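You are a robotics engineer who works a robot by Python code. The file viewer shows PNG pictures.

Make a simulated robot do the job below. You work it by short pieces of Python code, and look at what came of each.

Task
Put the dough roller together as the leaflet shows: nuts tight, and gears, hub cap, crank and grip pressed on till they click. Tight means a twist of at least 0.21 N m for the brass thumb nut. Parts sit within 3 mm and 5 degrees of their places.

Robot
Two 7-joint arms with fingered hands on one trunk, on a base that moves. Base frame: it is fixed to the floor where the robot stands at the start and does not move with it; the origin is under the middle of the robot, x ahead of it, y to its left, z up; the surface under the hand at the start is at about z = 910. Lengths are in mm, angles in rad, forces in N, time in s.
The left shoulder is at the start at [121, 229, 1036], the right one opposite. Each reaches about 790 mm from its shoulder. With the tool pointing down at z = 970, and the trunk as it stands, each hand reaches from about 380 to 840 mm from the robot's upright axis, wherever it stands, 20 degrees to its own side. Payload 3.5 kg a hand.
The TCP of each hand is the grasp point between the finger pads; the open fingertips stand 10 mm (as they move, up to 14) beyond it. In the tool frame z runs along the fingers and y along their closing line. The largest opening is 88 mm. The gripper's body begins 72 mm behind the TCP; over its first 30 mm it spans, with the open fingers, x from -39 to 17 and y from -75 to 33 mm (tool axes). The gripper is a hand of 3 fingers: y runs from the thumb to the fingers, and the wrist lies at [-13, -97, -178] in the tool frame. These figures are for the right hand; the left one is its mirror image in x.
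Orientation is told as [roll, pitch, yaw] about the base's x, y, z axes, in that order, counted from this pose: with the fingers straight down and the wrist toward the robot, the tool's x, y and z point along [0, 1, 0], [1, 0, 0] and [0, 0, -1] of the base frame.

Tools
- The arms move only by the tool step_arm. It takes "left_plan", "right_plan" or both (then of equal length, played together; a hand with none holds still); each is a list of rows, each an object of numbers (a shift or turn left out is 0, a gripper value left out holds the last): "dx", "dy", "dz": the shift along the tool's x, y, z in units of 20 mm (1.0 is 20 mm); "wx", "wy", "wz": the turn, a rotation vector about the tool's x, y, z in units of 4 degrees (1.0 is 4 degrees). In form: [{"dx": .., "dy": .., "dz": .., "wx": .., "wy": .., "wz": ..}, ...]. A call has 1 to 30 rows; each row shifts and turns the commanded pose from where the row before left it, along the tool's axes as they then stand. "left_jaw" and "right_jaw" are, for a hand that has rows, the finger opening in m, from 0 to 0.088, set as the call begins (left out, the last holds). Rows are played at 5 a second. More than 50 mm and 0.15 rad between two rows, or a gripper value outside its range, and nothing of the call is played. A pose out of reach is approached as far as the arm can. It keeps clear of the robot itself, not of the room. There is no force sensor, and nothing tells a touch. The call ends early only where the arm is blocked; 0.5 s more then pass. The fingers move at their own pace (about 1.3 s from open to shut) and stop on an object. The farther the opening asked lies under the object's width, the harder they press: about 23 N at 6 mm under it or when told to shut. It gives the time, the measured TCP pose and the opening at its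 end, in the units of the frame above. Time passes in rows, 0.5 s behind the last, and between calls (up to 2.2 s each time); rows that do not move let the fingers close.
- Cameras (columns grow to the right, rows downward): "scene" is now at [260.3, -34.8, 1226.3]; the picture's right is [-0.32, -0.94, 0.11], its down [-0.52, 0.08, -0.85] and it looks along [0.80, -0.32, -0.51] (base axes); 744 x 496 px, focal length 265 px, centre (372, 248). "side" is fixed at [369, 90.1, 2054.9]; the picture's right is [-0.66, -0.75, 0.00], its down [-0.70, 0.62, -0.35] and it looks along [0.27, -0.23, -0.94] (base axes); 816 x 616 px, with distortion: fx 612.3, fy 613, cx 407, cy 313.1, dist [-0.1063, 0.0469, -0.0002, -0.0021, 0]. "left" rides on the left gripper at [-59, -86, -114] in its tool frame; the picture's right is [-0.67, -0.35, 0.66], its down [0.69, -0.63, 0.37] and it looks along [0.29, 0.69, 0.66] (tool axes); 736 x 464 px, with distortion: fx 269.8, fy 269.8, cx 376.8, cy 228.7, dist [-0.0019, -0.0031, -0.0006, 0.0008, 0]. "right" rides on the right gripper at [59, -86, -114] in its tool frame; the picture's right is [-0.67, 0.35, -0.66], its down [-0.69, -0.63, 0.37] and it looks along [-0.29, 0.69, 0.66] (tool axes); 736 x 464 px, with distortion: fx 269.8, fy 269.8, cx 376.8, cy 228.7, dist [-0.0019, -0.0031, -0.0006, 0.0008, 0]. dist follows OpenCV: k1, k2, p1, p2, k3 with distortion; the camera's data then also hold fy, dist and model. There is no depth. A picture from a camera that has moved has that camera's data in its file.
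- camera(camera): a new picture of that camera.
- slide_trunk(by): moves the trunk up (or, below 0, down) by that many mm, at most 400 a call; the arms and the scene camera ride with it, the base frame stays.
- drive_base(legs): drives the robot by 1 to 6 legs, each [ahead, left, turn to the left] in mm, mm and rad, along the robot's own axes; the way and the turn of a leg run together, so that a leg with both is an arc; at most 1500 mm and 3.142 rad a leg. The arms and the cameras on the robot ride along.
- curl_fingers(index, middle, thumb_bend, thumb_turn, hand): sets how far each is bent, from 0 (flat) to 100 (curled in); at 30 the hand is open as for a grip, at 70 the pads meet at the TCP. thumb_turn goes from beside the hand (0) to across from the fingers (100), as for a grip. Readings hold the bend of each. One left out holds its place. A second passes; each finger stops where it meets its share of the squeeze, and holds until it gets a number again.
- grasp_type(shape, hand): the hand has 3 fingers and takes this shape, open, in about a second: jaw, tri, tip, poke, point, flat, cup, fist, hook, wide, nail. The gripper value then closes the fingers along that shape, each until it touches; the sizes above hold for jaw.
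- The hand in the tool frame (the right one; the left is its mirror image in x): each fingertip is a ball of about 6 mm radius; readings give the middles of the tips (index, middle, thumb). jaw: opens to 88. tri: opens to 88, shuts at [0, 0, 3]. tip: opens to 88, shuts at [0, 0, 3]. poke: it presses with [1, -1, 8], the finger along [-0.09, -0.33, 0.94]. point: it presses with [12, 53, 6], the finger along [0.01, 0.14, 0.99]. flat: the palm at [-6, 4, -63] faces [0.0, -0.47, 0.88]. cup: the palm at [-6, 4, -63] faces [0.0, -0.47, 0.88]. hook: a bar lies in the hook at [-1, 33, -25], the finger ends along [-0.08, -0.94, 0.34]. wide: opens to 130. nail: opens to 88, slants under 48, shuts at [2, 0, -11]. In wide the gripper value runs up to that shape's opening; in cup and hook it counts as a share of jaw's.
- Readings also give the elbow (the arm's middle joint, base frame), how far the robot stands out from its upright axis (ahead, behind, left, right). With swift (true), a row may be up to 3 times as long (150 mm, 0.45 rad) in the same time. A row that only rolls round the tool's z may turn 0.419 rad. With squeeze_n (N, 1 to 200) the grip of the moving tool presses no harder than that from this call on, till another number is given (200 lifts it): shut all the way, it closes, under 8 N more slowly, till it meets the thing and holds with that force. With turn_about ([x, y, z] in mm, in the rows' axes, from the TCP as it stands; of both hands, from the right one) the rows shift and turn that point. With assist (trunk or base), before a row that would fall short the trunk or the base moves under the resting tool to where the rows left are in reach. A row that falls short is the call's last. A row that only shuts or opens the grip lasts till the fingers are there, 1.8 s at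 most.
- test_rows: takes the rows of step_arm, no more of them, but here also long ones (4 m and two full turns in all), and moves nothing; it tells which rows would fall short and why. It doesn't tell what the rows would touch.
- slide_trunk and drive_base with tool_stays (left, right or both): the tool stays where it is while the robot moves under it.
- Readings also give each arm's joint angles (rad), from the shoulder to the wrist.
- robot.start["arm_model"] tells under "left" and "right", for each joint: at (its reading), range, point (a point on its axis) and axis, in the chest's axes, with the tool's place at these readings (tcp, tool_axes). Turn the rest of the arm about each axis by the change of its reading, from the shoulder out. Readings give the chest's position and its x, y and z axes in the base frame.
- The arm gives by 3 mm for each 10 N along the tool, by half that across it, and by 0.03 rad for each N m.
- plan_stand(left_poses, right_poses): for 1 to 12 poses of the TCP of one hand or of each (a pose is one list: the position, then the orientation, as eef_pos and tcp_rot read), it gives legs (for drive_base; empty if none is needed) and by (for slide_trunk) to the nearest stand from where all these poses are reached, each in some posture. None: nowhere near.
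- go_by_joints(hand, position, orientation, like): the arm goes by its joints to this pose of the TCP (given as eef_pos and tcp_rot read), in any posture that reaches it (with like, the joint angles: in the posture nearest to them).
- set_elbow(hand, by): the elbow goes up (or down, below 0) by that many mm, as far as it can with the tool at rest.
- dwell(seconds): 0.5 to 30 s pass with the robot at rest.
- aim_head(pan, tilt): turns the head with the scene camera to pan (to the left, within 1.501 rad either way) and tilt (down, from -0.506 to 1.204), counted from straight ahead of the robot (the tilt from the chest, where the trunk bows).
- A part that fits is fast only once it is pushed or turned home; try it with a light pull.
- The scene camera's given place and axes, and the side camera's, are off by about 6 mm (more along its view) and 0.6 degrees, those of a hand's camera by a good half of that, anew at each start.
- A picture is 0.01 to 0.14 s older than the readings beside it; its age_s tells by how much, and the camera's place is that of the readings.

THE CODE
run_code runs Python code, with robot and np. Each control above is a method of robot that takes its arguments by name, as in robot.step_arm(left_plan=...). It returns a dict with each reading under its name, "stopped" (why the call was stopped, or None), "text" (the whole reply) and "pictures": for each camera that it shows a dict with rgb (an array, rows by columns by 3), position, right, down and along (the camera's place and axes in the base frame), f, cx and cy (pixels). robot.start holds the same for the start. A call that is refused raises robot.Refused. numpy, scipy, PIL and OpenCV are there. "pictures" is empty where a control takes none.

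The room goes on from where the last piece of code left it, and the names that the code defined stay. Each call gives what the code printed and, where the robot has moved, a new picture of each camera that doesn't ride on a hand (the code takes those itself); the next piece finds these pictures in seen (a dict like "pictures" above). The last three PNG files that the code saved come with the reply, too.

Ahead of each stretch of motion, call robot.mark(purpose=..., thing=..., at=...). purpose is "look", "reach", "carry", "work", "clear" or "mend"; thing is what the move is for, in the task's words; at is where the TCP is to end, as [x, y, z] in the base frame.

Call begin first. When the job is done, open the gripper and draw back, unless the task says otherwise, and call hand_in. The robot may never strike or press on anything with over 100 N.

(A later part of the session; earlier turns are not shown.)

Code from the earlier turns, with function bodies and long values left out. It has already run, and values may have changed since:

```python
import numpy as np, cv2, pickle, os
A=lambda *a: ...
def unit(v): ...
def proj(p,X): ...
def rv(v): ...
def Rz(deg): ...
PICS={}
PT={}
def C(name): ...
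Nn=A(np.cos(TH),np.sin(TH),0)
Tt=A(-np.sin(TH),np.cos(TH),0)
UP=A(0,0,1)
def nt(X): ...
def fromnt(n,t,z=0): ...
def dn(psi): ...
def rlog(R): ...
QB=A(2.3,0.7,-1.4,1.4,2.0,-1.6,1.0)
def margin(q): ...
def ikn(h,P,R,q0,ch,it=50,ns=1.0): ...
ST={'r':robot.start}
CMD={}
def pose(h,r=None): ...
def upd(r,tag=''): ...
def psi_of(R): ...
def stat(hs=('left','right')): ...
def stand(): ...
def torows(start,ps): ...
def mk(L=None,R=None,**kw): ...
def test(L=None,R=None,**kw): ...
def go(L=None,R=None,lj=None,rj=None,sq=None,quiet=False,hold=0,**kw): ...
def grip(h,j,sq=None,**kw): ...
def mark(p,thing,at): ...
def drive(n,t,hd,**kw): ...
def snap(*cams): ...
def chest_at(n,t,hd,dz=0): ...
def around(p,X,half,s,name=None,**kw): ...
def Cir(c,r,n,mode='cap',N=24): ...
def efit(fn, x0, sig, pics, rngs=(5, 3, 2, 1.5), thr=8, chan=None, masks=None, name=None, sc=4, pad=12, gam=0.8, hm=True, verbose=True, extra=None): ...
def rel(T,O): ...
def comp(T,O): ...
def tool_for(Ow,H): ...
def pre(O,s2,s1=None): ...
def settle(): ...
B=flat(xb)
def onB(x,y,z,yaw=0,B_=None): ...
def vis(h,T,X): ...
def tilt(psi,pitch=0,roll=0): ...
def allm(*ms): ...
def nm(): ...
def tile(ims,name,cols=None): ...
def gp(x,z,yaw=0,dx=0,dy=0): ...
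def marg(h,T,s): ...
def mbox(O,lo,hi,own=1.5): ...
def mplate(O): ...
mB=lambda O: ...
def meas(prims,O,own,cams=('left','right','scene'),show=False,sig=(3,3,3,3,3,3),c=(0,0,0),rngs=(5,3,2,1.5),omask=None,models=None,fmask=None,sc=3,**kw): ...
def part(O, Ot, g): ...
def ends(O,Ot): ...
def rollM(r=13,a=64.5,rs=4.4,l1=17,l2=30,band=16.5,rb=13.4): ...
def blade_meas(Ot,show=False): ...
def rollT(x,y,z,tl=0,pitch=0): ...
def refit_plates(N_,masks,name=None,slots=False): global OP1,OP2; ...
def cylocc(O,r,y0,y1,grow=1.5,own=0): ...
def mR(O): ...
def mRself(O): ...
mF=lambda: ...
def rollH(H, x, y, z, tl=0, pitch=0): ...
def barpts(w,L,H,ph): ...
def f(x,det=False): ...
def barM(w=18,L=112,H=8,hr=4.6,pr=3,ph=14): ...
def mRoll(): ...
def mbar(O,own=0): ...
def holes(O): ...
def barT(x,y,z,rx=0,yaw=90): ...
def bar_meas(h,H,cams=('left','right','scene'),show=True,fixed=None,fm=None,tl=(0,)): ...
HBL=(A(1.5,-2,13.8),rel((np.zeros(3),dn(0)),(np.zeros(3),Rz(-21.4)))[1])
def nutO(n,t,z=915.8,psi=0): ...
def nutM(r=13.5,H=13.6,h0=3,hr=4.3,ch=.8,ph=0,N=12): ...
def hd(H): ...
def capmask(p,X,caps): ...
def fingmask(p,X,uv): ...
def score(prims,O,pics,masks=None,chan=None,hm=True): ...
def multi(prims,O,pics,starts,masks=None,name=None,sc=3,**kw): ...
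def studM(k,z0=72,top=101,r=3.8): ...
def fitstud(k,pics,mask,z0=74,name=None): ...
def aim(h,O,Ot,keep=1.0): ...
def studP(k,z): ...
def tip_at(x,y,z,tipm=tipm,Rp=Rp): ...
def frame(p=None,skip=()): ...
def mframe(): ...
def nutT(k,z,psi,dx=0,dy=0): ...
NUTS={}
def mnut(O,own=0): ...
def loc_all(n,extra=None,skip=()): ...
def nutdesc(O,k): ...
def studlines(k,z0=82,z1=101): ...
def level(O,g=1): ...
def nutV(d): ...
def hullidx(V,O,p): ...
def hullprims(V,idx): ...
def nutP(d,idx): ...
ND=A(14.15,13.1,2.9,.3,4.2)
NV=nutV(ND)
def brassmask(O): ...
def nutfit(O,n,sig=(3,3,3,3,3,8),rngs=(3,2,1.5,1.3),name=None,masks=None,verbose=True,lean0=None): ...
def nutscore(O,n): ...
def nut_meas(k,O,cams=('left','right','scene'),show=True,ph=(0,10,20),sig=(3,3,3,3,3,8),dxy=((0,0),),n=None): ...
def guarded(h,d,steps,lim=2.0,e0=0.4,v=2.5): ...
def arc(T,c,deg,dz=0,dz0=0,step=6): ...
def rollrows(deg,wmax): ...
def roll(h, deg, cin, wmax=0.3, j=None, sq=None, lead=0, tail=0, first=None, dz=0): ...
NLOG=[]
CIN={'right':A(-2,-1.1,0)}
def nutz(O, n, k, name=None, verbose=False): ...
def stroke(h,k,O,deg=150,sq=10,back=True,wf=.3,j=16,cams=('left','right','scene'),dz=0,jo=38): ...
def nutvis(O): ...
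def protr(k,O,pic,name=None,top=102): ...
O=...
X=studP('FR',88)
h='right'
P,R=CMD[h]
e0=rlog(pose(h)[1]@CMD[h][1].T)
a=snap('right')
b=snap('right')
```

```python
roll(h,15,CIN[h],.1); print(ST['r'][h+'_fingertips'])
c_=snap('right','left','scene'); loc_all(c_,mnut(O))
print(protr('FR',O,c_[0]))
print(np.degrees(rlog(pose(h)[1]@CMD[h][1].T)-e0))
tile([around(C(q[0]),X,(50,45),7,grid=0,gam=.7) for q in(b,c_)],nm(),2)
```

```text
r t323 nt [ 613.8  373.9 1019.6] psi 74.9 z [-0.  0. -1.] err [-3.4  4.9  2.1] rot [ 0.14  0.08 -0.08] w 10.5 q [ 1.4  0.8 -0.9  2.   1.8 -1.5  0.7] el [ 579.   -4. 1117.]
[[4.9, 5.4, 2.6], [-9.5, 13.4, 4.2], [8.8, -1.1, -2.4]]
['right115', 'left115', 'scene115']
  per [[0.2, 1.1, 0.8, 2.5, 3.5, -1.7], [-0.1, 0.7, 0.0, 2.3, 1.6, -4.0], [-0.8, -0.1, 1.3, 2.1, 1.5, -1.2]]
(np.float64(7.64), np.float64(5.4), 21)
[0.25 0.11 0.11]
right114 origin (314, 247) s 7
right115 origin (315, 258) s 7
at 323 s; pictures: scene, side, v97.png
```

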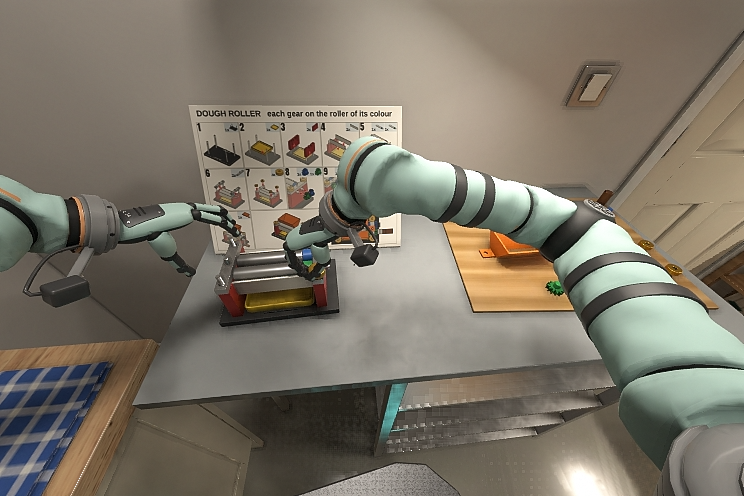

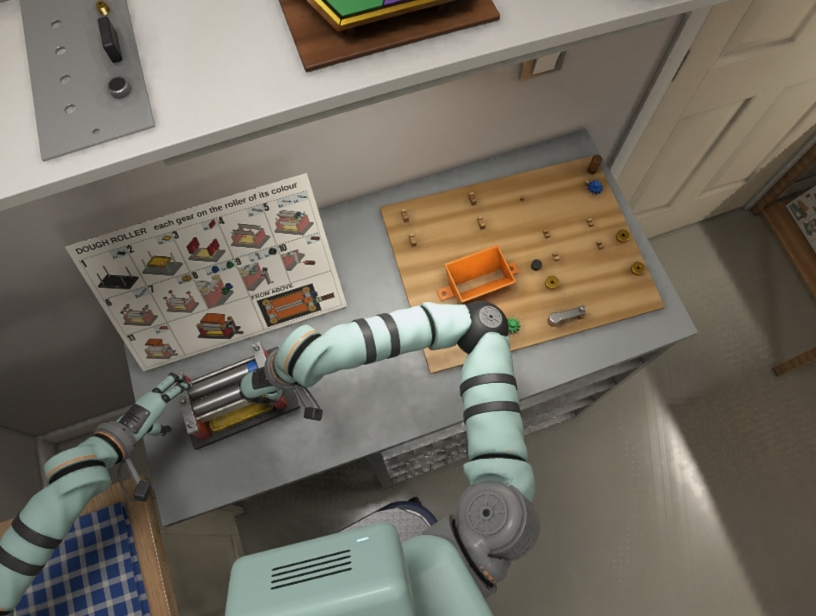

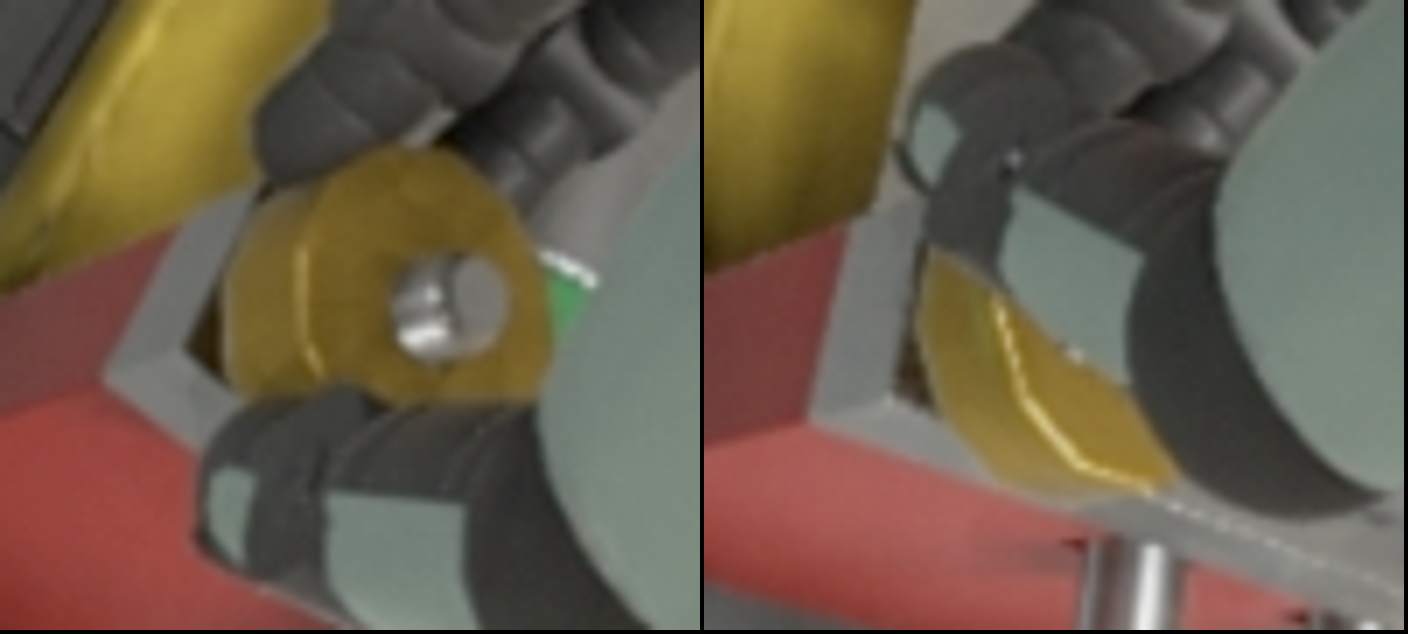

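```python
roll(h,-50,CIN[h],.25,j=38,lead=3)
print(ST['r'][h+'_fingertips'])
n=snap('left','right','scene'); loc_all(n,mnut(O)); O=nutz(O,n,'FR'); print(nutdesc(O,'FR'),'in hand',rel(pose(h),O)[0].round(1),protr('FR',O,n[1],nm()))
```

```text
r t326 nt [ 617.2  368.5 1018.1] psi 124.6 z [-0. -0. -1.] err [-0.   1.7  0.6] rot [-0.16  0.24 -0.35] w 39.3 q [ 1.4  0.7 -0.8  1.6  2.4 -1.8 -0.2] el [ 582.   43. 1102.]
[[4.6, 25.0, 3.2], [-9.2, 25.1, 3.7], [-0.6, -26.6, 1.8]]
['left116', 'right116', 'scene116']
  per [[-0.4, 0.0, 0.8, 2.7, 9.5, -2.3], [-0.8, -0.8, 1.1, 2.5, 3.6, -3.2], [-0.8, -0.1, 1.0, 1.8, 0.8, -1.3]]
nut off [0.53 0.39] z 83.3 lean x,y [0. 0.] phase 21.0 in hand [-2.9 -2.  11.1] (np.float64(5.02), np.float64(22.3), 43)
at 326 s; pictures: scene, side, v98.png
```

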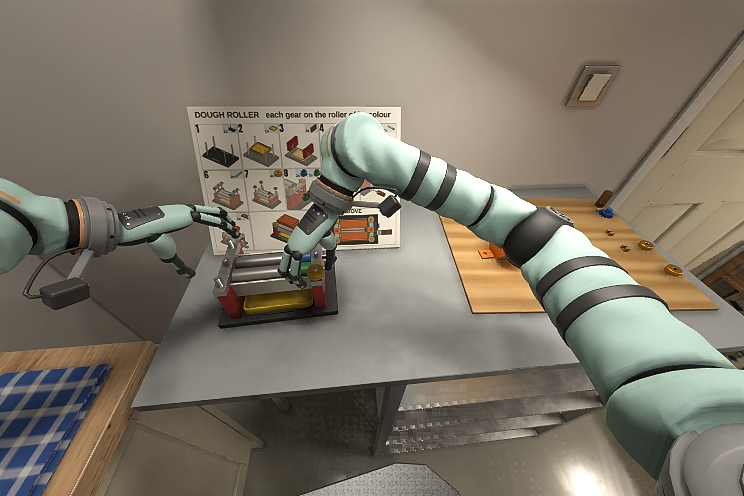

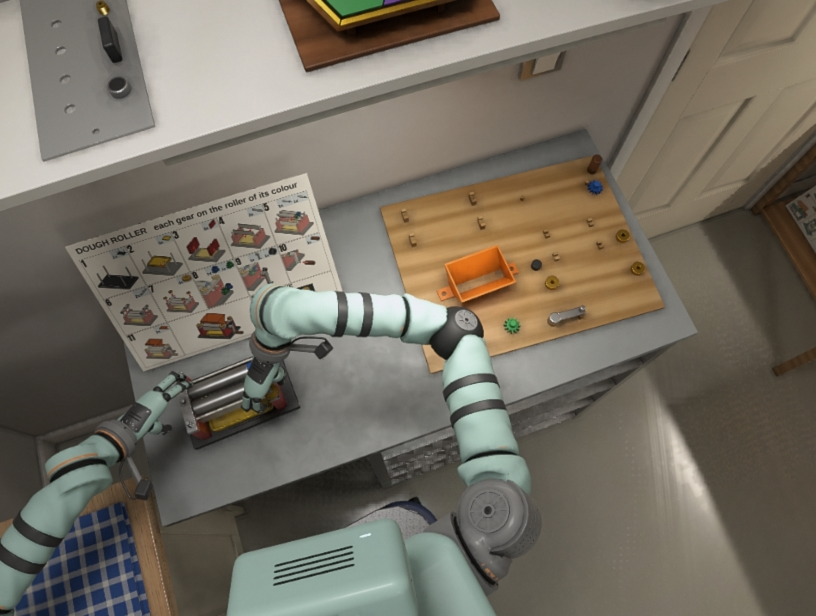

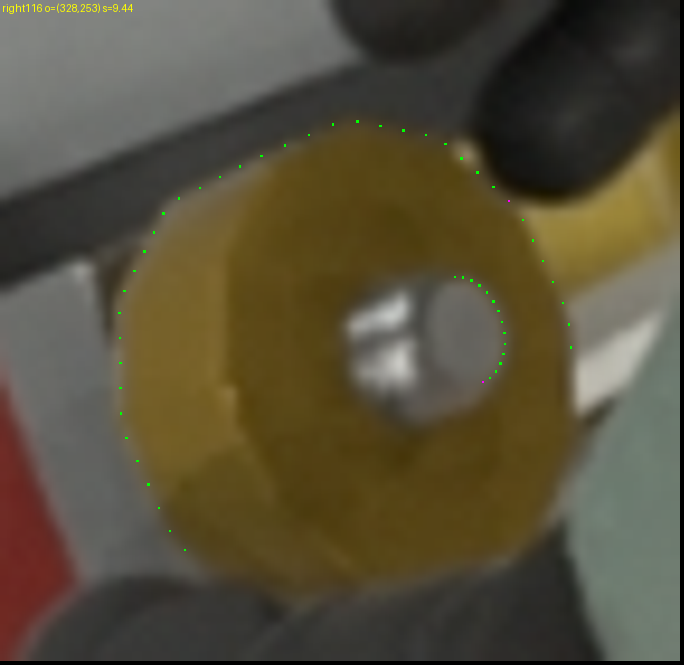

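```python
P,R=CMD[h]
CIN[h]=A(-2.3,-1.5,0)
go(R=[(P-UP*2.6,R)],v=2,quiet=True)
grip(h,8,sq=23,hold=3); e0=rlog(pose(h)[1]@CMD[h][1].T); print(ST['r'][h+'_fingertips'])
a=snap('right')
roll(h,35,CIN[h],.12); print(ST['r'][h+'_fingertips'],np.degrees(rlog(pose(h)[1]@CMD[h][1].T)-e0))
b=snap('right','side')
print(protr('FR',O,a[0]),protr('FR',O,b[0]))
tile([around(C(q[0]),X,(50,45),7,grid=0,gam=.7) for q in(a,b)],nm(),2)
def cmp_side(a,b,X=None,half=(70,55)):
    u,v=proj(C(a),onB(0,0,0)[0] if X is None else X).round().astype(int); g=lambda k:cv2.cvtColor(PICS[k]['rgb'],cv2.COLOR_RGB2GRAY).astype(np.float32)
    return g(a),g(b),u,v
tile([around(C(k),onB(0,0,0)[0],(70,55),5,grid=0,lines=[np.array([onB(x,y,0)[0] for x,y in((-64,-104.7),(64,-104.7),(64,104.7),(-64,104.7),(-64,-104.7))])]) for k in('side76',b[1])],nm(),2)
```

```text
r t328 nt [ 617.9  366.2 1015.8] psi 124.6 z [-0. -0. -1.] err [ 0.7 -0.6  0.9] rot [-0.26  0.17 -0.41] w 18.3 q [ 1.4  0.7 -0.8  1.6  2.4 -1.8 -0.2] el [ 583.   39. 1098.]
[[5.1, 13.3, 3.1], [-8.7, 13.4, 3.2], [0.0, -19.6, 1.4]]
['right117']
r t330 nt [ 612.4  368.  1015.6] psi 90.4 z [-0. -0. -1.] err [-5.2 -0.3  0.7] rot [-0.    0.17  0.39] w 16.8 q [ 1.3  0.8 -0.8  1.9  2.  -1.5  0.3] el [ 574.    4. 1102.]
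[[6.1, 8.6, 2.1], [-9.1, 15.9, 3.0], [-4.0, -17.8, 2.2]] [ 0.24 -0.09  0.79]
['right118', 'side118']
(np.float64(5.01), np.float64(20.1), 41) (np.float64(5.49), np.float64(19.4), 32)
right117 origin (313, 243) s 7
right118 origin (319, 248) s 7
side76 origin (166, 341) s 5
side118 origin (166, 341) s 5
at 330 s; pictures: scene, side, v99.png, v100.png
```

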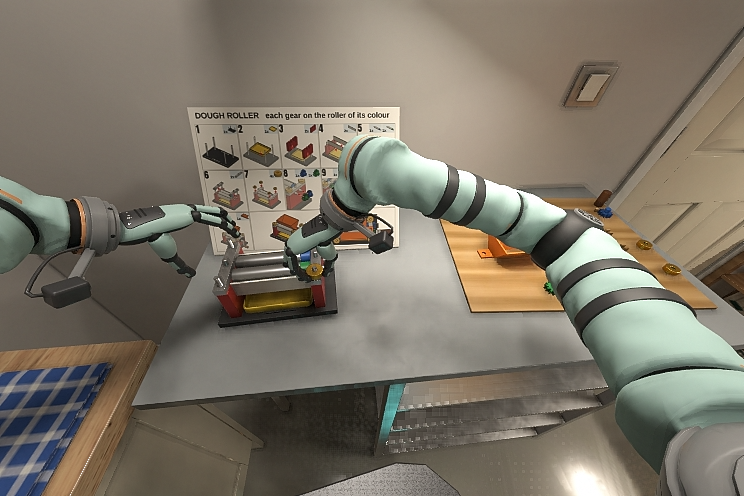

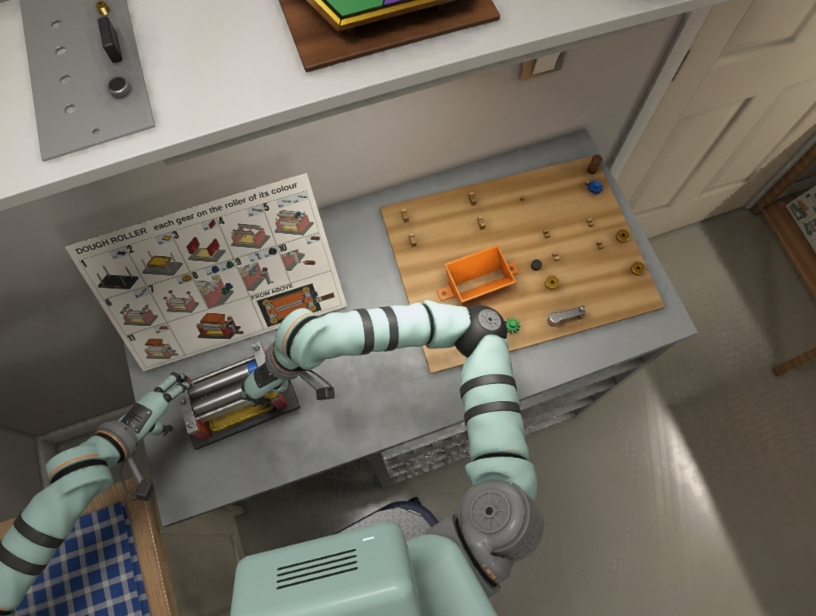

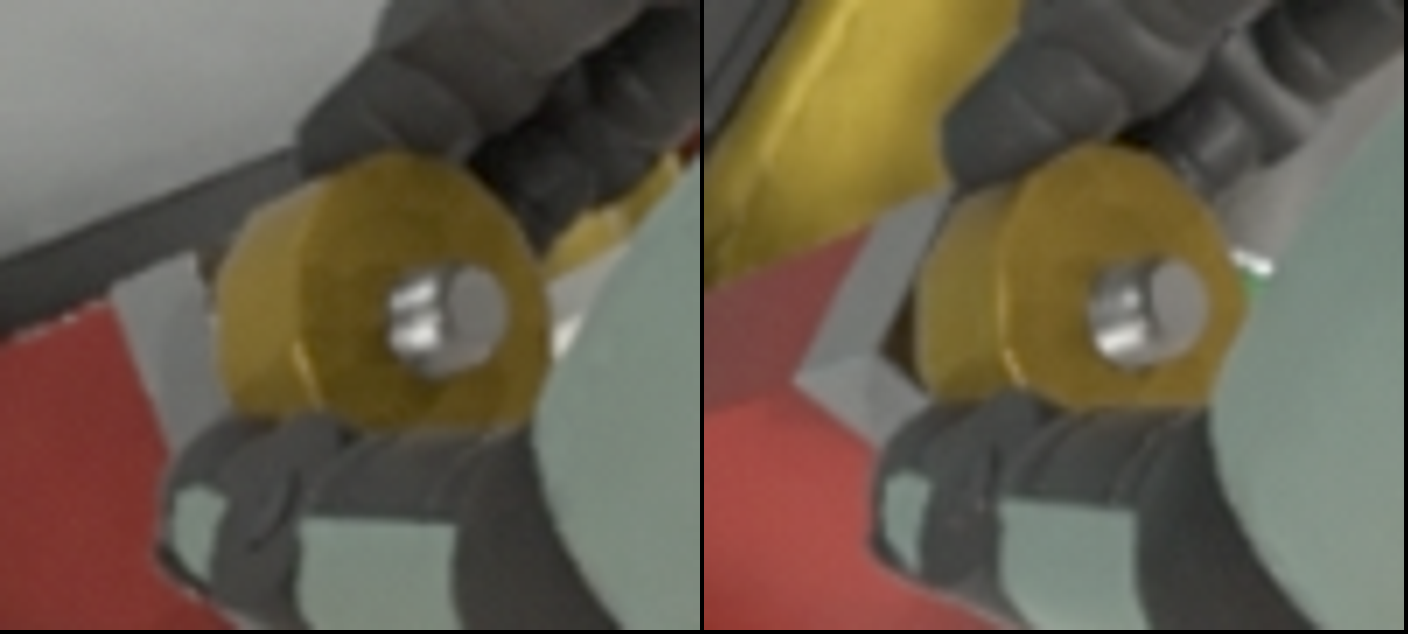

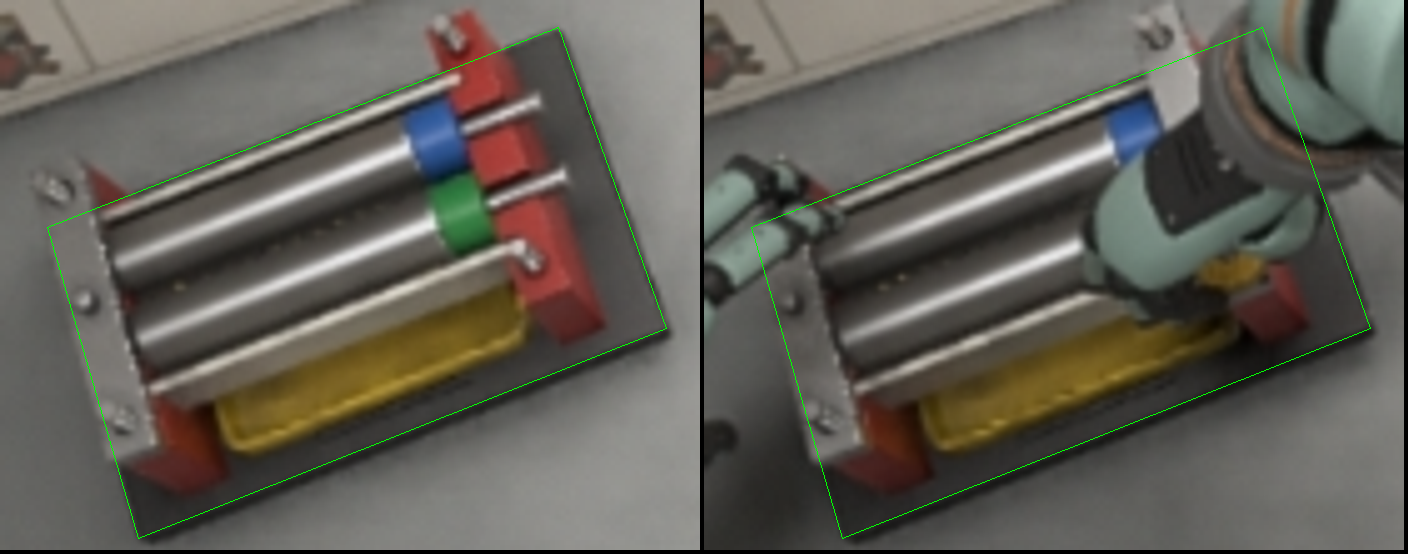

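```python
NUTS['FR']=O
P,R=CMD[h]
mark('clear','brass thumb nut',P+UP*50)
rows=torows(CMD[h],[(P,R),(P,R),(P+UP*6,R),(P+UP*18,R),(P+UP*34,R),(P+UP*48,R)])
upd(robot.step_arm(right_plan=rows,right_jaw=0.044),'open'); CMD[h]=(P+UP*48,R); stat()
for s in [(180,-150,-10),(180,-120,-14),(180,-170,-14),(170,-100,-20)]:
    print(s,[round(marg('left',(fromnt(670.5,-213.8,930),dn(p)),s),2) for p in(-90,-75,-60,-45)],[round(marg('right',(fromnt(717.8,-401.8,930),dn(p)),s),2) for p in(18,48)])
print(nt(PT['cap']),nt(PT['ckp']),nt(PT['ckh']))
```

```text
l t333 nt [ 636.7  516.9 1060.3] psi -45.1 z [ 0.22 -0.23 -0.95] err [-1.8  0.1 -0.3] rot [-0.35  0.04 -0.21] w 71.7 q [ 1.3  1.4 -1.   2.1  1.8 -0.7  0.4] el [ 338.  837. 1192.]
r t333 nt [ 619.6  368.9 1063.8] psi 89.9 z [ 0. -0. -1.] err [2.  0.6 0.9] rot [-0.06 -0.06 -0.13] w 43.8 q [ 1.4  0.8 -0.8  1.9  2.1 -1.5  0.4] el [ 577.    6. 1143.]
(180, -150, -10) [np.float64(0.83), np.float64(0.73), np.float64(0.64), np.float64(0.59)] [np.float64(0.78), np.float64(0.78)]
(180, -120, -14) [np.float64(0.82), np.float64(0.71), np.float64(0.63), np.float64(0.59)] [np.float64(0.88), np.float64(0.67)]
(180, -170, -14) [np.float64(0.71), np.float64(0.61), np.float64(0.52), np.float64(0.47)] [np.float64(0.85), np.float64(0.8)]
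(170, -100, -20) [np.float64(0.78), np.float64(0.68), np.float64(0.61), np.float64(0.56)] [np.float64(1.09), np.float64(0.58)]
[ 718.45 -200.67  927.7 ] [ 593.2  -238.76  951.69] [ 597.16 -183.64  937.9 ]
at 333 s; pictures: scene, side
```

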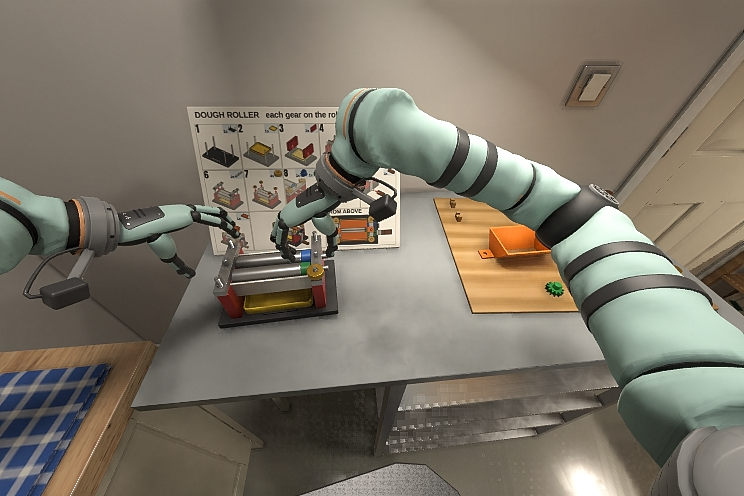

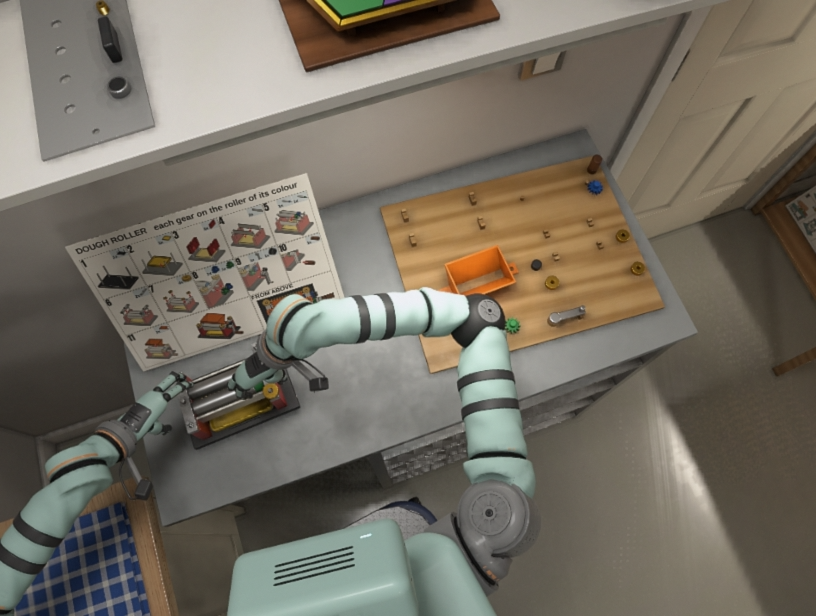

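```python
HN={'right':(A(-2.2,-.5,13.6),HBL[1]),'left':(A(2.2,-.5,13.6),HBL[1])}
TL=tool_for(nutO(670.5,-213.8,915.8,-75),HN['left']); TR=tool_for(nutO(717.8,-401.8,915.8,18),HN['right'])
mark('reach','brass thumb nut',TR[0])
E0={h:pose(h)[0]-CMD[h][0] for h in CMD}
drive(180,-120,-14); settle(); stat()
Lw=[(TL[0]+UP*90+Tt*20,TL[1]),(TL[0]+UP*35,TL[1])]; Rw=[(TR[0]+UP*90+Tt*25-Nn*15,TR[1]),(TR[0]+UP*35,TR[1])]
t=test(L=Lw,R=Rw,blend=60)
if t.startswith('every'):
    go(L=Lw,R=Rw,lj=44,rj=44,v=32,w=.12,hold=1,blend=60)
    n=snap('left','right','scene','side')
    tile([around(C(n[0]),PT['n1'],(70,60),5,grid=0,pts=[PT['n1']]),around(C(n[1]),PT['n3'],(70,60),5,grid=0,pts=[PT['n3']])],nm(),2)
```

```text
stand [ 185.77 -125.14  -13.84]
l t336 nt [ 683.  -105.6 1060.3] psi -67.0 z [ 0.12 -0.29 -0.95] err [0. 0. 0.] rot [0. 0. 0.] w 71.7 q [ 1.3  1.4 -1.   2.1  1.8 -0.7  0.4] el [ 523.  300. 1190.]
r t336 nt [ 612.7 -237.2 1063.6] psi 67.9 z [ 0. -0. -1.] err [0. 0. 0.] rot [0. 0. 0.] w 43.8 q [ 1.4  0.8 -0.8  1.9  2.1 -1.5  0.4] el [ 439. -555. 1138.]
test 12 rows: every row is in reach
left fingertips at the last pose, as now bent (base frame): [[535.0, -485.0, 961.0], [549.0, -486.0, 961.0], [549.0, -403.0, 962.0]]
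right fingertips at the last pose, as now bent (base frame): [[548.0, -630.0, 961.0], [548.0, -645.0, 961.0], [492.0, -632.0, 962.0]]
l t339 nt [ 669.1 -215.3  964.3] psi -74.9 z [-0. -0. -1.] err [ 0.6 -0.5 -0.1] rot [-0.09  0.1   0.09] w 43.6 q [ 1.5  0.9 -1.2  1.9  1.7 -1.1  0.5] el [ 604.  162. 1152.]
r t339 nt [ 714.  -400.6  964.9] psi 18.0 z [-0.  0. -1.] err [-3.6 -1.   0.5] rot [0.15 0.11 0.02] w 43.8 q [ 1.2  1.  -0.9  1.7  1.5 -1.3  0.8] el [ 386. -604. 1106.]
['left119', 'right119', 'scene119', 'side119']
left119 origin (350, 231) s 5
right119 origin (264, 236) s 5
at 339 s; pictures: scene, side, v101.png
```

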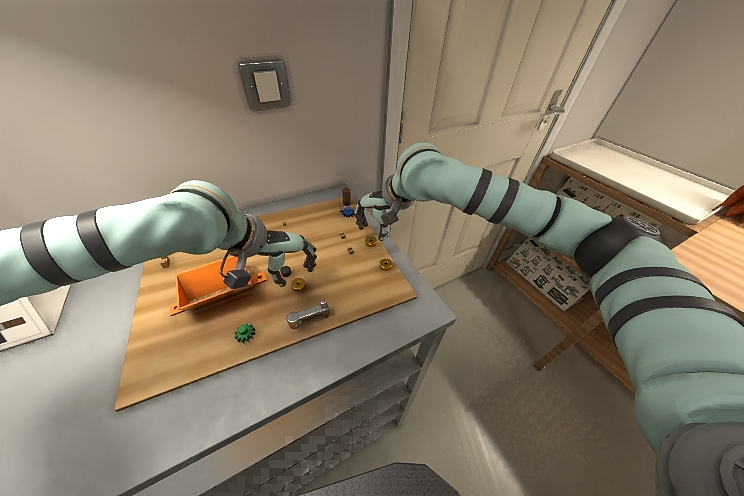

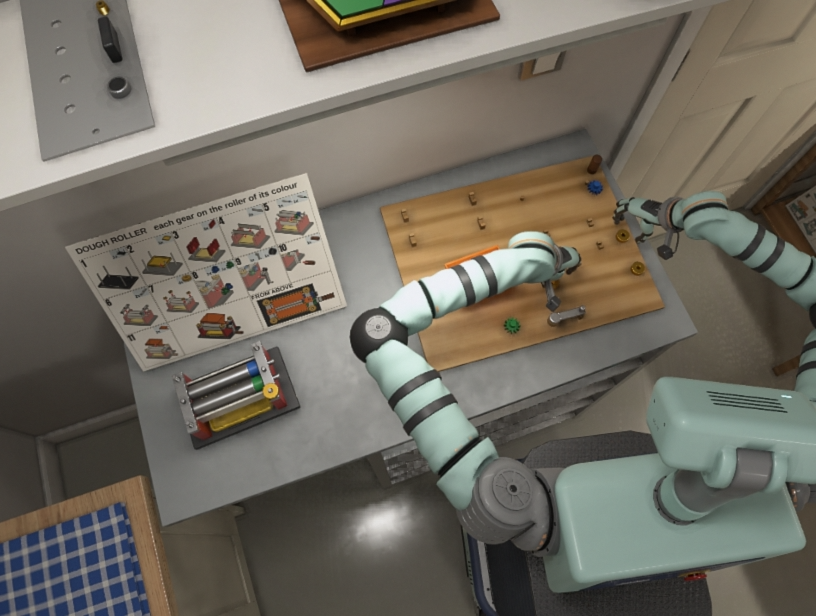

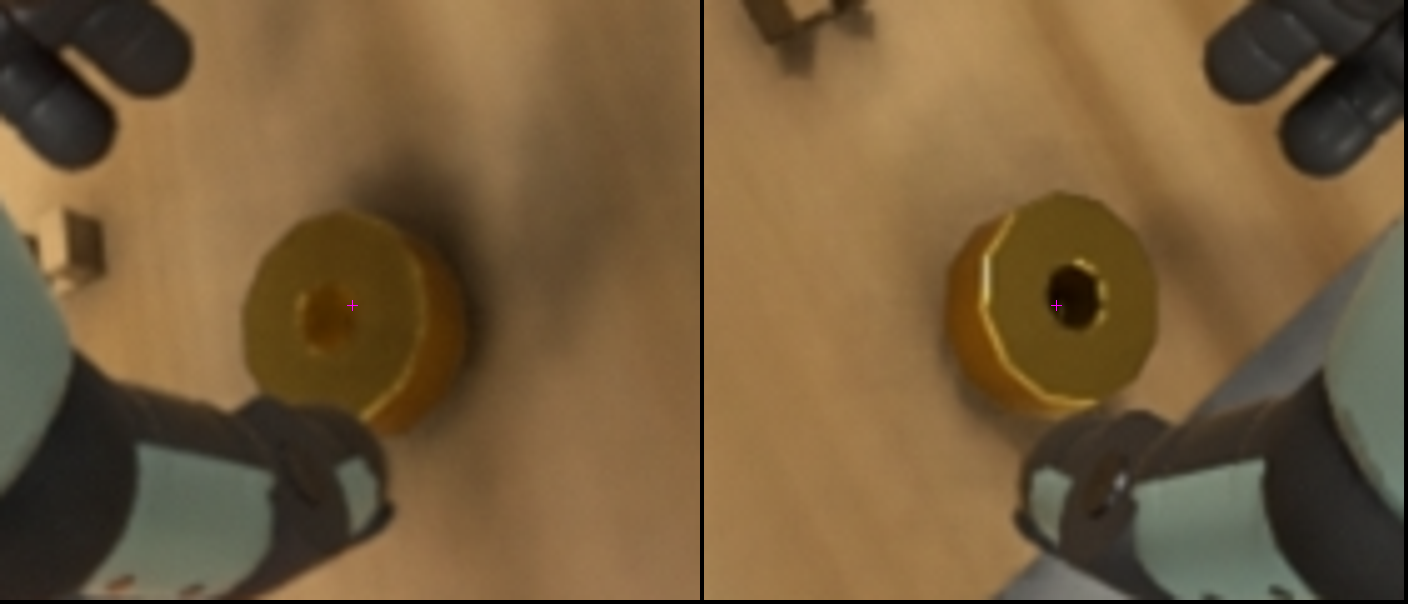

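```python
def board_nut(pic,n0,t0,name=None):
    p=C(pic); best=None
    for dn_,dt in((0,0),(3,0),(3,-2),(3,2),(0,3),(0,-3),(-3,0)):
      for ph in(0,10,20):
        x=A(n0+dn_,t0+dt,915.8,ph)
        for rng in(4,2.5,1.5):
            idx=hullidx(NV,nutO(*x),p); x=efit(lambda y,p:[(nutP(ND,idx),*nutO(*y))],x,[3,3,.4,10],[pic],rngs=(rng,),thr=3,hm=False,masks=fingmask,verbose=False)
        s=score(nutP(ND,hullidx(NV,nutO(*x),p)),nutO(*x),[pic],fingmask,hm=False)
        if best is None or s>best[0]: best=(s,x)
    x=best[1]; idx=hullidx(NV,nutO(*x),p)
    return efit(lambda y,p:[(nutP(ND,idx),*nutO(*y))],x,[3,3,.4,10],[pic],rngs=(1.3,),thr=3,hm=False,masks=fingmask,name=name,sc=3)
xl=board_nut(n[0],670.5,-213.8,nm()); xr=board_nut(n[1],717.8,-401.8,nm())
```

```text
fit [ 674.54 -214.09  916.33    1.01] sd [0.19 0.18 0.34 1.68]  left119 55/57 0.26
fit [ 720.13 -401.76  917.06    2.55] sd [0.23 0.09 0.32 1.54]  right119 69/72 0.21
at 339 s; pictures: v102.png, v103.png
```

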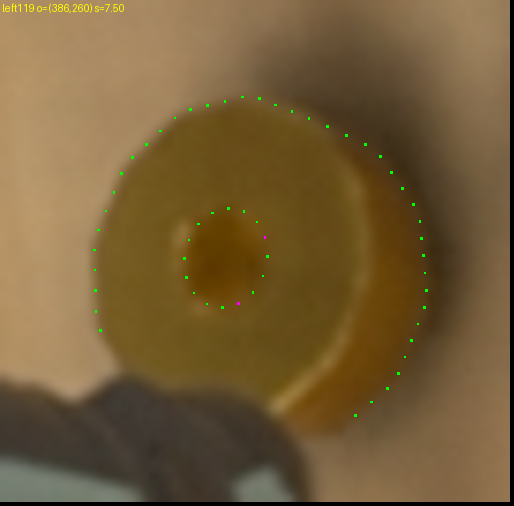

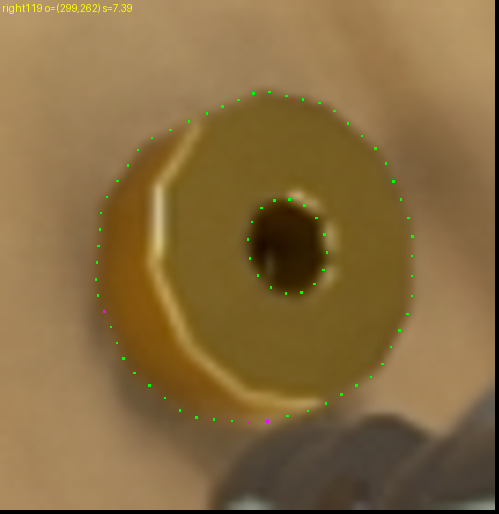

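```python
HN={'right':(A(-2.2,-.5,13.0),HBL[1]),'left':(A(2.2,-.5,13.0),HBL[1])}
TL=tool_for(nutO(xl[0],xl[1],xl[2],-74),HN['left']); TR=tool_for(nutO(xr[0],xr[1],xr[2]-.3,17.6),HN['right'])
eL=pose('left')[0]-CMD['left'][0]; eR=pose('right')[0]-CMD['right'][0]
TLc=(TL[0]-eL*.7,TL[1]); TRc=(TR[0]-eR*.75,TR[1])
go(L=[(TLc[0]+UP*18,TL[1]),TLc],R=[(TRc[0]+UP*18,TR[1]),TRc],v=12,w=.06,hold=1)
print(nt(pose('left')[0]-TL[0]),nt(pose('right')[0]-TR[0]))
dl=(TL[0]-pose('left')[0])*.6; dr=(TR[0]-pose('right')[0])*.6
if max(np.abs(dl).max(),np.abs(dr).max())<1.8:
    go(L=[(CMD['left'][0]+dl,TL[1])],R=[(CMD['right'][0]+dr,TR[1])],lj=16,rj=16,sq=8,hold=5)
    print(ST['r']['left_fingertips'],ST['r']['right_fingertips'])
    mark('carry','brass thumb nut',CMD['left'][0]+UP*30)
    go(L=[(CMD['left'][0]+UP*30,TL[1])],R=[(CMD['right'][0]+UP*30,TR[1])],v=12)
    n=snap('left','right','scene')
    tile([around(C(n[0]),pose('left')[0],(55,50),6,grid=0),around(C(n[1]),pose('right')[0],(55,50),6,grid=0)],nm(),2)
```

```text
l t341 nt [ 671.6 -216.4  929.1] psi -74.0 z [-0. -0. -1.] err [-0.6 -1.5 -0.3] rot [-0.1   0.15  0.  ] w 43.6 q [ 1.4  0.9 -1.3  1.8  1.6 -1.   0.5] el [ 605.  163. 1132.]
r t341 nt [ 721.1 -398.9  927.8] psi 17.5 z [ 0.  0. -1.] err [-1.6 -0.2 -1.6] rot [ 0.2  -0.06 -0.1 ] w 43.8 q [ 1.2  0.9 -0.9  1.7  1.4 -1.3  0.8] el [ 388. -597. 1086.]
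[-1.01 -1.21 -0.23] [ 1.12  0.61 -1.96]
l t342 nt [ 672.9 -215.8  930.5] psi -74.0 z [-0. -0. -1.] err [ 0.2 -1.7  1. ] rot [-0.1   0.15  0.  ] w 22.7 q [ 1.4  0.9 -1.3  1.8  1.6 -1.   0.5] el [ 603.  166. 1133.]
r t342 nt [ 720.8 -399.9  929.8] psi 17.5 z [ 0.  0. -1.] err [-1.2 -0.8 -0.8] rot [ 0.2  -0.06 -0.1 ] w 21.7 q [ 1.2  0.9 -0.9  1.7  1.4 -1.3  0.8] el [ 390. -598. 1087.]
[[-5.5, 16.7, 3.0], [8.8, 14.6, 3.1], [0.5, -17.7, 2.4]] [[6.1, 16.0, 2.8], [-9.1, 15.5, 3.4], [0.3, -19.1, 2.0]]
l t344 nt [ 672.5 -214.1  961.3] psi -74.0 z [-0. -0. -1.] err [-0.3  0.   1.8] rot [-0.1   0.15  0.  ] w 21.6 q [ 1.5  0.9 -1.2  1.8  1.7 -1.1  0.5] el [ 606.  165. 1150.]
r t344 nt [ 720.2 -399.   959.2] psi 17.5 z [-0.    0.01 -1.  ] err [-1.7  0.1 -1.4] rot [ 0.27  0.09 -0.1 ] w 21.6 q [ 1.2  0.9 -0.9  1.7  1.5 -1.3  0.8] el [ 390. -601. 1101.]
['left120', 'right120', 'scene120']
left120 origin (331, 224) s 6
right120 origin (309, 234) s 6
at 344 s; pictures: scene, side, v104.png
```

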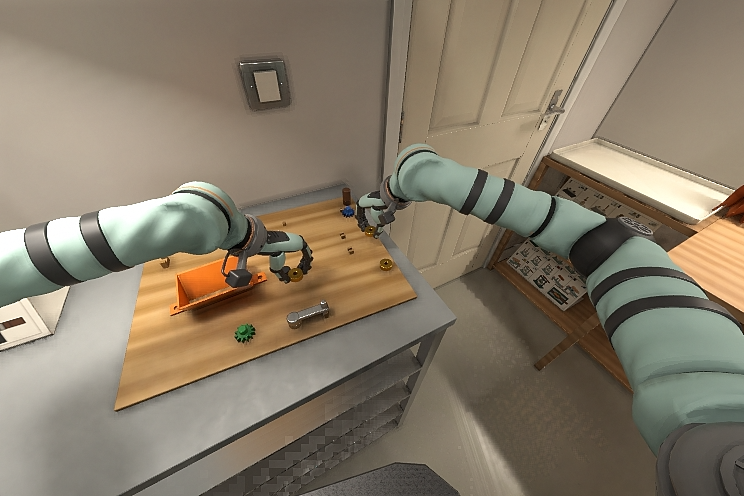

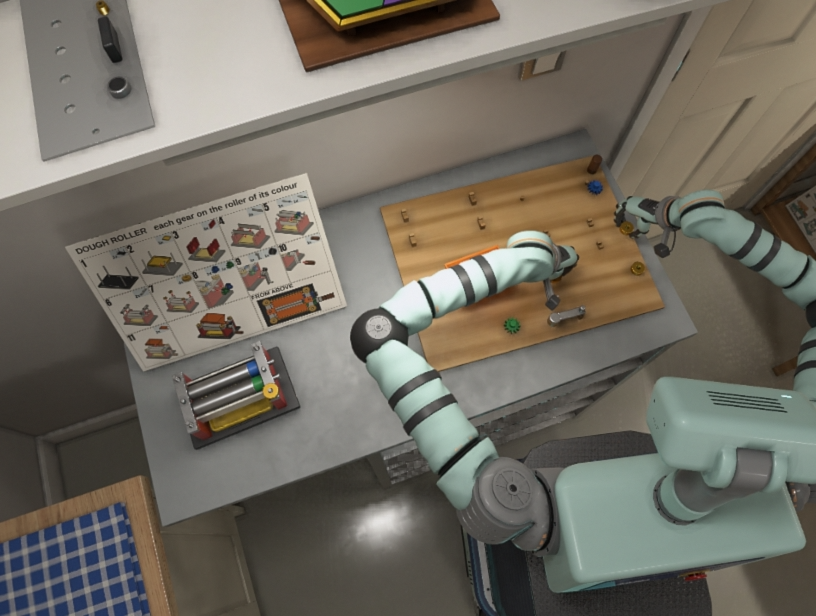

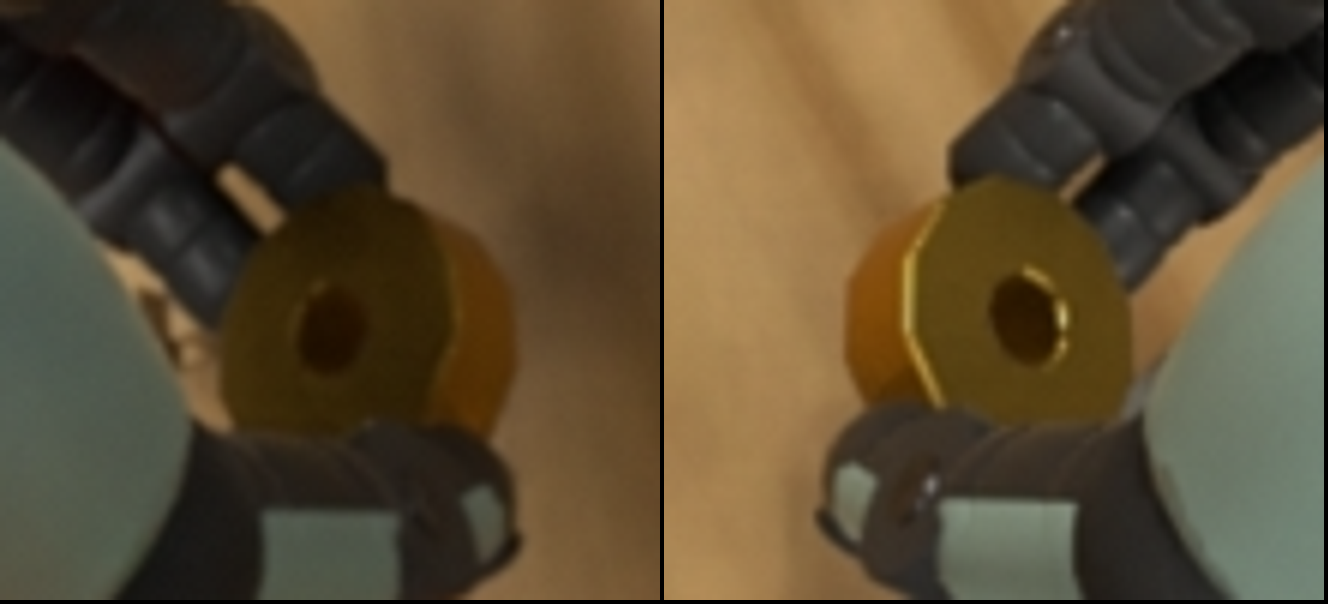

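```python
def span(h,k,s,m=.08):
    ch=chest_at(*s,120); P=studP(k,97); p0=50 if h=='right' else -30
    q0,e,_=ikn(h,P,dn(p0),QB,ch); out=[]
    for sg in(-1,1):
        q=q0.copy(); p=p0
        while abs(p-p0)<150:
            q1,e,_=ikn(h,P,dn(p+sg*10),q,ch,it=25)
            if e>1 or margin(q1)<m: break
            q=q1; p+=sg*10
        out.append(p)
    return out
for s in [(180,310,8),(150,310,8),(120,310,8),(180,360,8),(150,360,0),(150,400,8),(150,310,20),(150,270,20),(120,360,15),(150,440,0),(180,420,0)]:
    print(s,span('right','BR',s),span('left','BL',s),span('right','FL',s))
```

```text
(180, 310, 8) [-50, 140] [-100, 70] [-40, 160]
(150, 310, 8) [-50, 140] [-110, 80] [-40, 140]
(120, 310, 8) [-60, 120] [-110, 80] [-50, 130]
(180, 360, 8) [-50, 130] [-110, 70] [-40, 150]
(150, 360, 0) [-60, 130] [-110, 60] [-50, 140]
(150, 400, 8) [-50, 120] [-120, 70] [-40, 150]
(150, 310, 20) [-40, 130] [-90, 90] [-30, 160]
(150, 270, 20) [-40, 140] [-90, 90] [-40, 160]
(120, 360, 15) [-50, 130] [-90, 90] [-40, 150]
(150, 440, 0) [-60, 120] [-120, 60] [-50, 140]
(180, 420, 0) [-60, 120] [-120, 50] [-50, 150]
at 344 s; pictures: none, as the robot has not moved
```

```python
SA=(160,310,8)
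HR0=(A(-2.2,-.5,12.8),HBL[1]); HL0=(A(2.2,-.5,13.5),HBL[1])
Th=tool_for(nutT('BR',108,135),HR0); VL=(fromnt(680,600,1058),tilt(-48,15))
print(marg('right',Th,SA),marg('left',VL,SA)); vis('left',VL,[studP('BR',100),studP('BL',100),studP('FR',100)])
pl=pre((VL[0]+UP*8,VL[1]),SA); pr=pre((Th[0]+UP*22,Th[1]),SA); print(nt(pl[0]),nt(pr[0]),psi_of(pl[1]),psi_of(pr[1]))
Lw=[(CMD['left'][0]+UP*70,CMD['left'][1]),pl]; Rw=[(CMD['right'][0]+UP*60,CMD['right'][1]@rv([0,0,-.3])),pr]
PLn=mk(Lw,Rw,v=30,w=.12,blend=60)
for a,b in zip(PLn['left'],PLn['right']): print(nt(a[0]).round(),nt(b[0]).round(),round(psi_of(b[1])))
t=test(L=Lw,R=Rw,blend=60)
```

```text
0.1 0.45
left cam [ 566.  643. 1143.] px [[458.0, 92.0], [430.0, 206.0], [552.0, 28.0]] d [327. 217. 304.]
[ 776.48  -49.21 1066.  ] [ 716.24 -270.59 1066.49] -69.83690440054562 113.16309559945438
[ 673. -214.  966.] [ 722. -399.  969.] 20
[ 673. -214.  978.] [ 722. -399.  984.] 24
[ 673. -214.  996.] [ 722. -398. 1006.] 31
[ 675. -211. 1014.] [ 722. -392. 1020.] 38
[ 681. -202. 1029.] [ 721. -383. 1026.] 45
[ 690. -187. 1035.] [ 721. -371. 1030.] 52
[ 699. -172. 1039.] [ 720. -360. 1034.] 59
[ 709. -157. 1042.] [ 720. -349. 1038.] 65
[ 719. -141. 1046.] [ 719. -338. 1042.] 72
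[ 728. -126. 1049.] [ 719. -327. 1046.] 79
[ 738. -111. 1052.] [ 718. -315. 1050.] 86
[ 748.  -95. 1056.] [ 718. -304. 1054.] 93
[ 757.  -80. 1059.] [ 717. -293. 1058.] 100
[ 767.  -65. 1063.] [ 717. -282. 1062.] 106
[ 773.  -54. 1065.] [ 716. -274. 1065.] 111
[ 776.  -49. 1066.] [ 716. -271. 1066.] 113
test 18 rows: every row is in reach
left fingertips at the last pose, as now bent (base frame): [[700.0, -347.0, 1068.0], [714.0, -345.0, 1067.0], [706.0, -313.0, 1060.0]]
right fingertips at the last pose, as now bent (base frame): [[561.0, -497.0, 1062.0], [575.0, -496.0, 1063.0], [567.0, -531.0, 1064.0]]
at 344 s; pictures: scene, side
```

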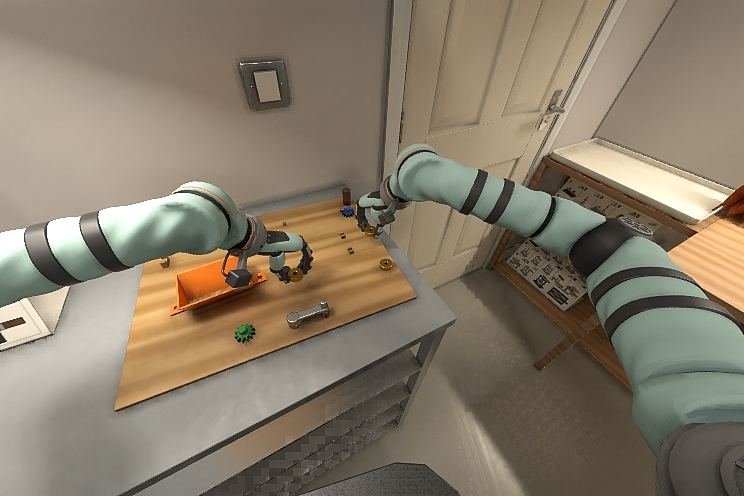

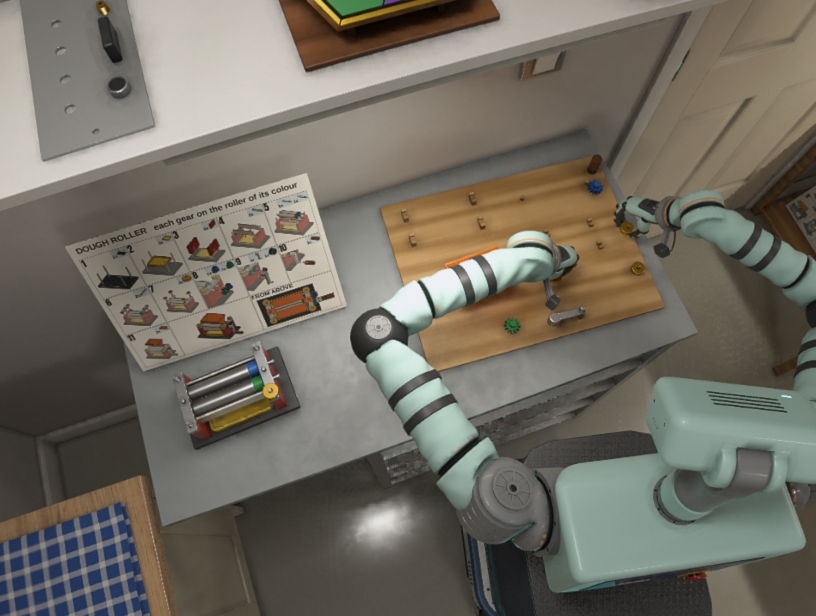

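```python
mark('carry','brass thumb nut',Th[0])
go(L=Lw,R=Rw,v=30,w=.12,blend=60)
E0={h:pose(h)[0]-CMD[h][0] for h in CMD}; hd0=stand()[2]
drive(*SA); settle()
for h in CMD: CMD[h]=(CMD[h][0]-Rz(stand()[2]-hd0)@E0[h]*.6,CMD[h][1])
stat()
t=test(R=[Th])
if t.startswith('every'):
    go(R=[Th],v=10,w=.05,hold=1)
    O,n=nut_meas('BR',comp(pose('right'),HR0),dxy=((0,0),(2,0),(0,2),(0,-2),(-2,0))); print(hd(rel(pose('right'),O)))
```

```text
l t348 nt [ 776.5  -51.2 1065.2] psi -70.0 z [ 0.09 -0.24 -0.97] err [ 0.  -2.  -0.8] rot [ 0.13 -0.07 -0.18] w 20.7 q [ 1.3  1.3 -0.9  1.7  2.2 -1.  -0.2] el [ 536.  289. 1171.]
r t348 nt [ 715.5 -272.1 1065.9] psi 113.2 z [ 0. -0. -1.] err [-0.7 -1.5 -0.6] rot [-0.08 -0.1   0.08] w 20.1 q [ 1.7  0.4 -0.8  0.8  2.7 -2.3 -0.6] el [ 495. -441. 1170.]
stand [154.79 314.03   8.34]
l t352 nt [ 677.1  602.  1065.7] psi -48.0 z [ 0.17 -0.19 -0.97] err [ 0.5 -1.1 -0.5] rot [0. 0. 0.] w 21.8 q [ 1.3  1.3 -0.9  1.7  2.2 -1.  -0.2] el [ 327.  827. 1173.]
r t352 nt [ 701.7  375.7 1063.9] psi 135.2 z [ 0.  0. -1.] err [-0.1 -1.  -0.4] rot [0. 0. 0.] w 20.6 q [ 1.7  0.4 -0.8  0.8  2.7 -2.3 -0.6] el [ 560.  137. 1172.]
test 3 rows: every row is in reach
right fingertips at the last pose, as now bent (base frame): [[783.0, 100.0, 1043.0], [795.0, 106.0, 1043.0], [799.0, 72.0, 1044.0]]
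r t354 nt [ 706.5  371.3 1045.9] psi 135.2 z [ 0.  0. -1.] err [ 0.1 -0.8  1.4] rot [ 0.   -0.08  0.19] w 20.7 q [ 1.6  0.4 -0.8  0.8  2.7 -2.2 -0.6] el [ 563.  131. 1158.]
['left121', 'right121', 'scene121']
  per [[-0.1, 1.0, 0.1, 2.0, 5.3, -6.0], [-1.2, 0.8, -0.4, -2.9, 6.0, -1.1], [-0.4, 0.2, 0.7, 3.3, 1.3, -2.0]]
  scores [71. 69. 69. 61. 55. 71. 70. 70. 33. 55. 66. 73. 69. 58. 52.]
fit [ 0.01 -0.06 -0.05 -0.43  0.92 -1.81] sd [0.14 0.16 0.21 0.8  0.89 1.67]  left121 7/7 0.36 right121 62/63 0.30 scene121 24/30 0.28
nut off [-2.3   0.73] z 110.2 lean x,y [0.3 1.3] phase 0.1
[-1.5  2.2 12. ] [  0.6   1.2 -14.9]
at 353 s; pictures: scene, side, v105.png
```

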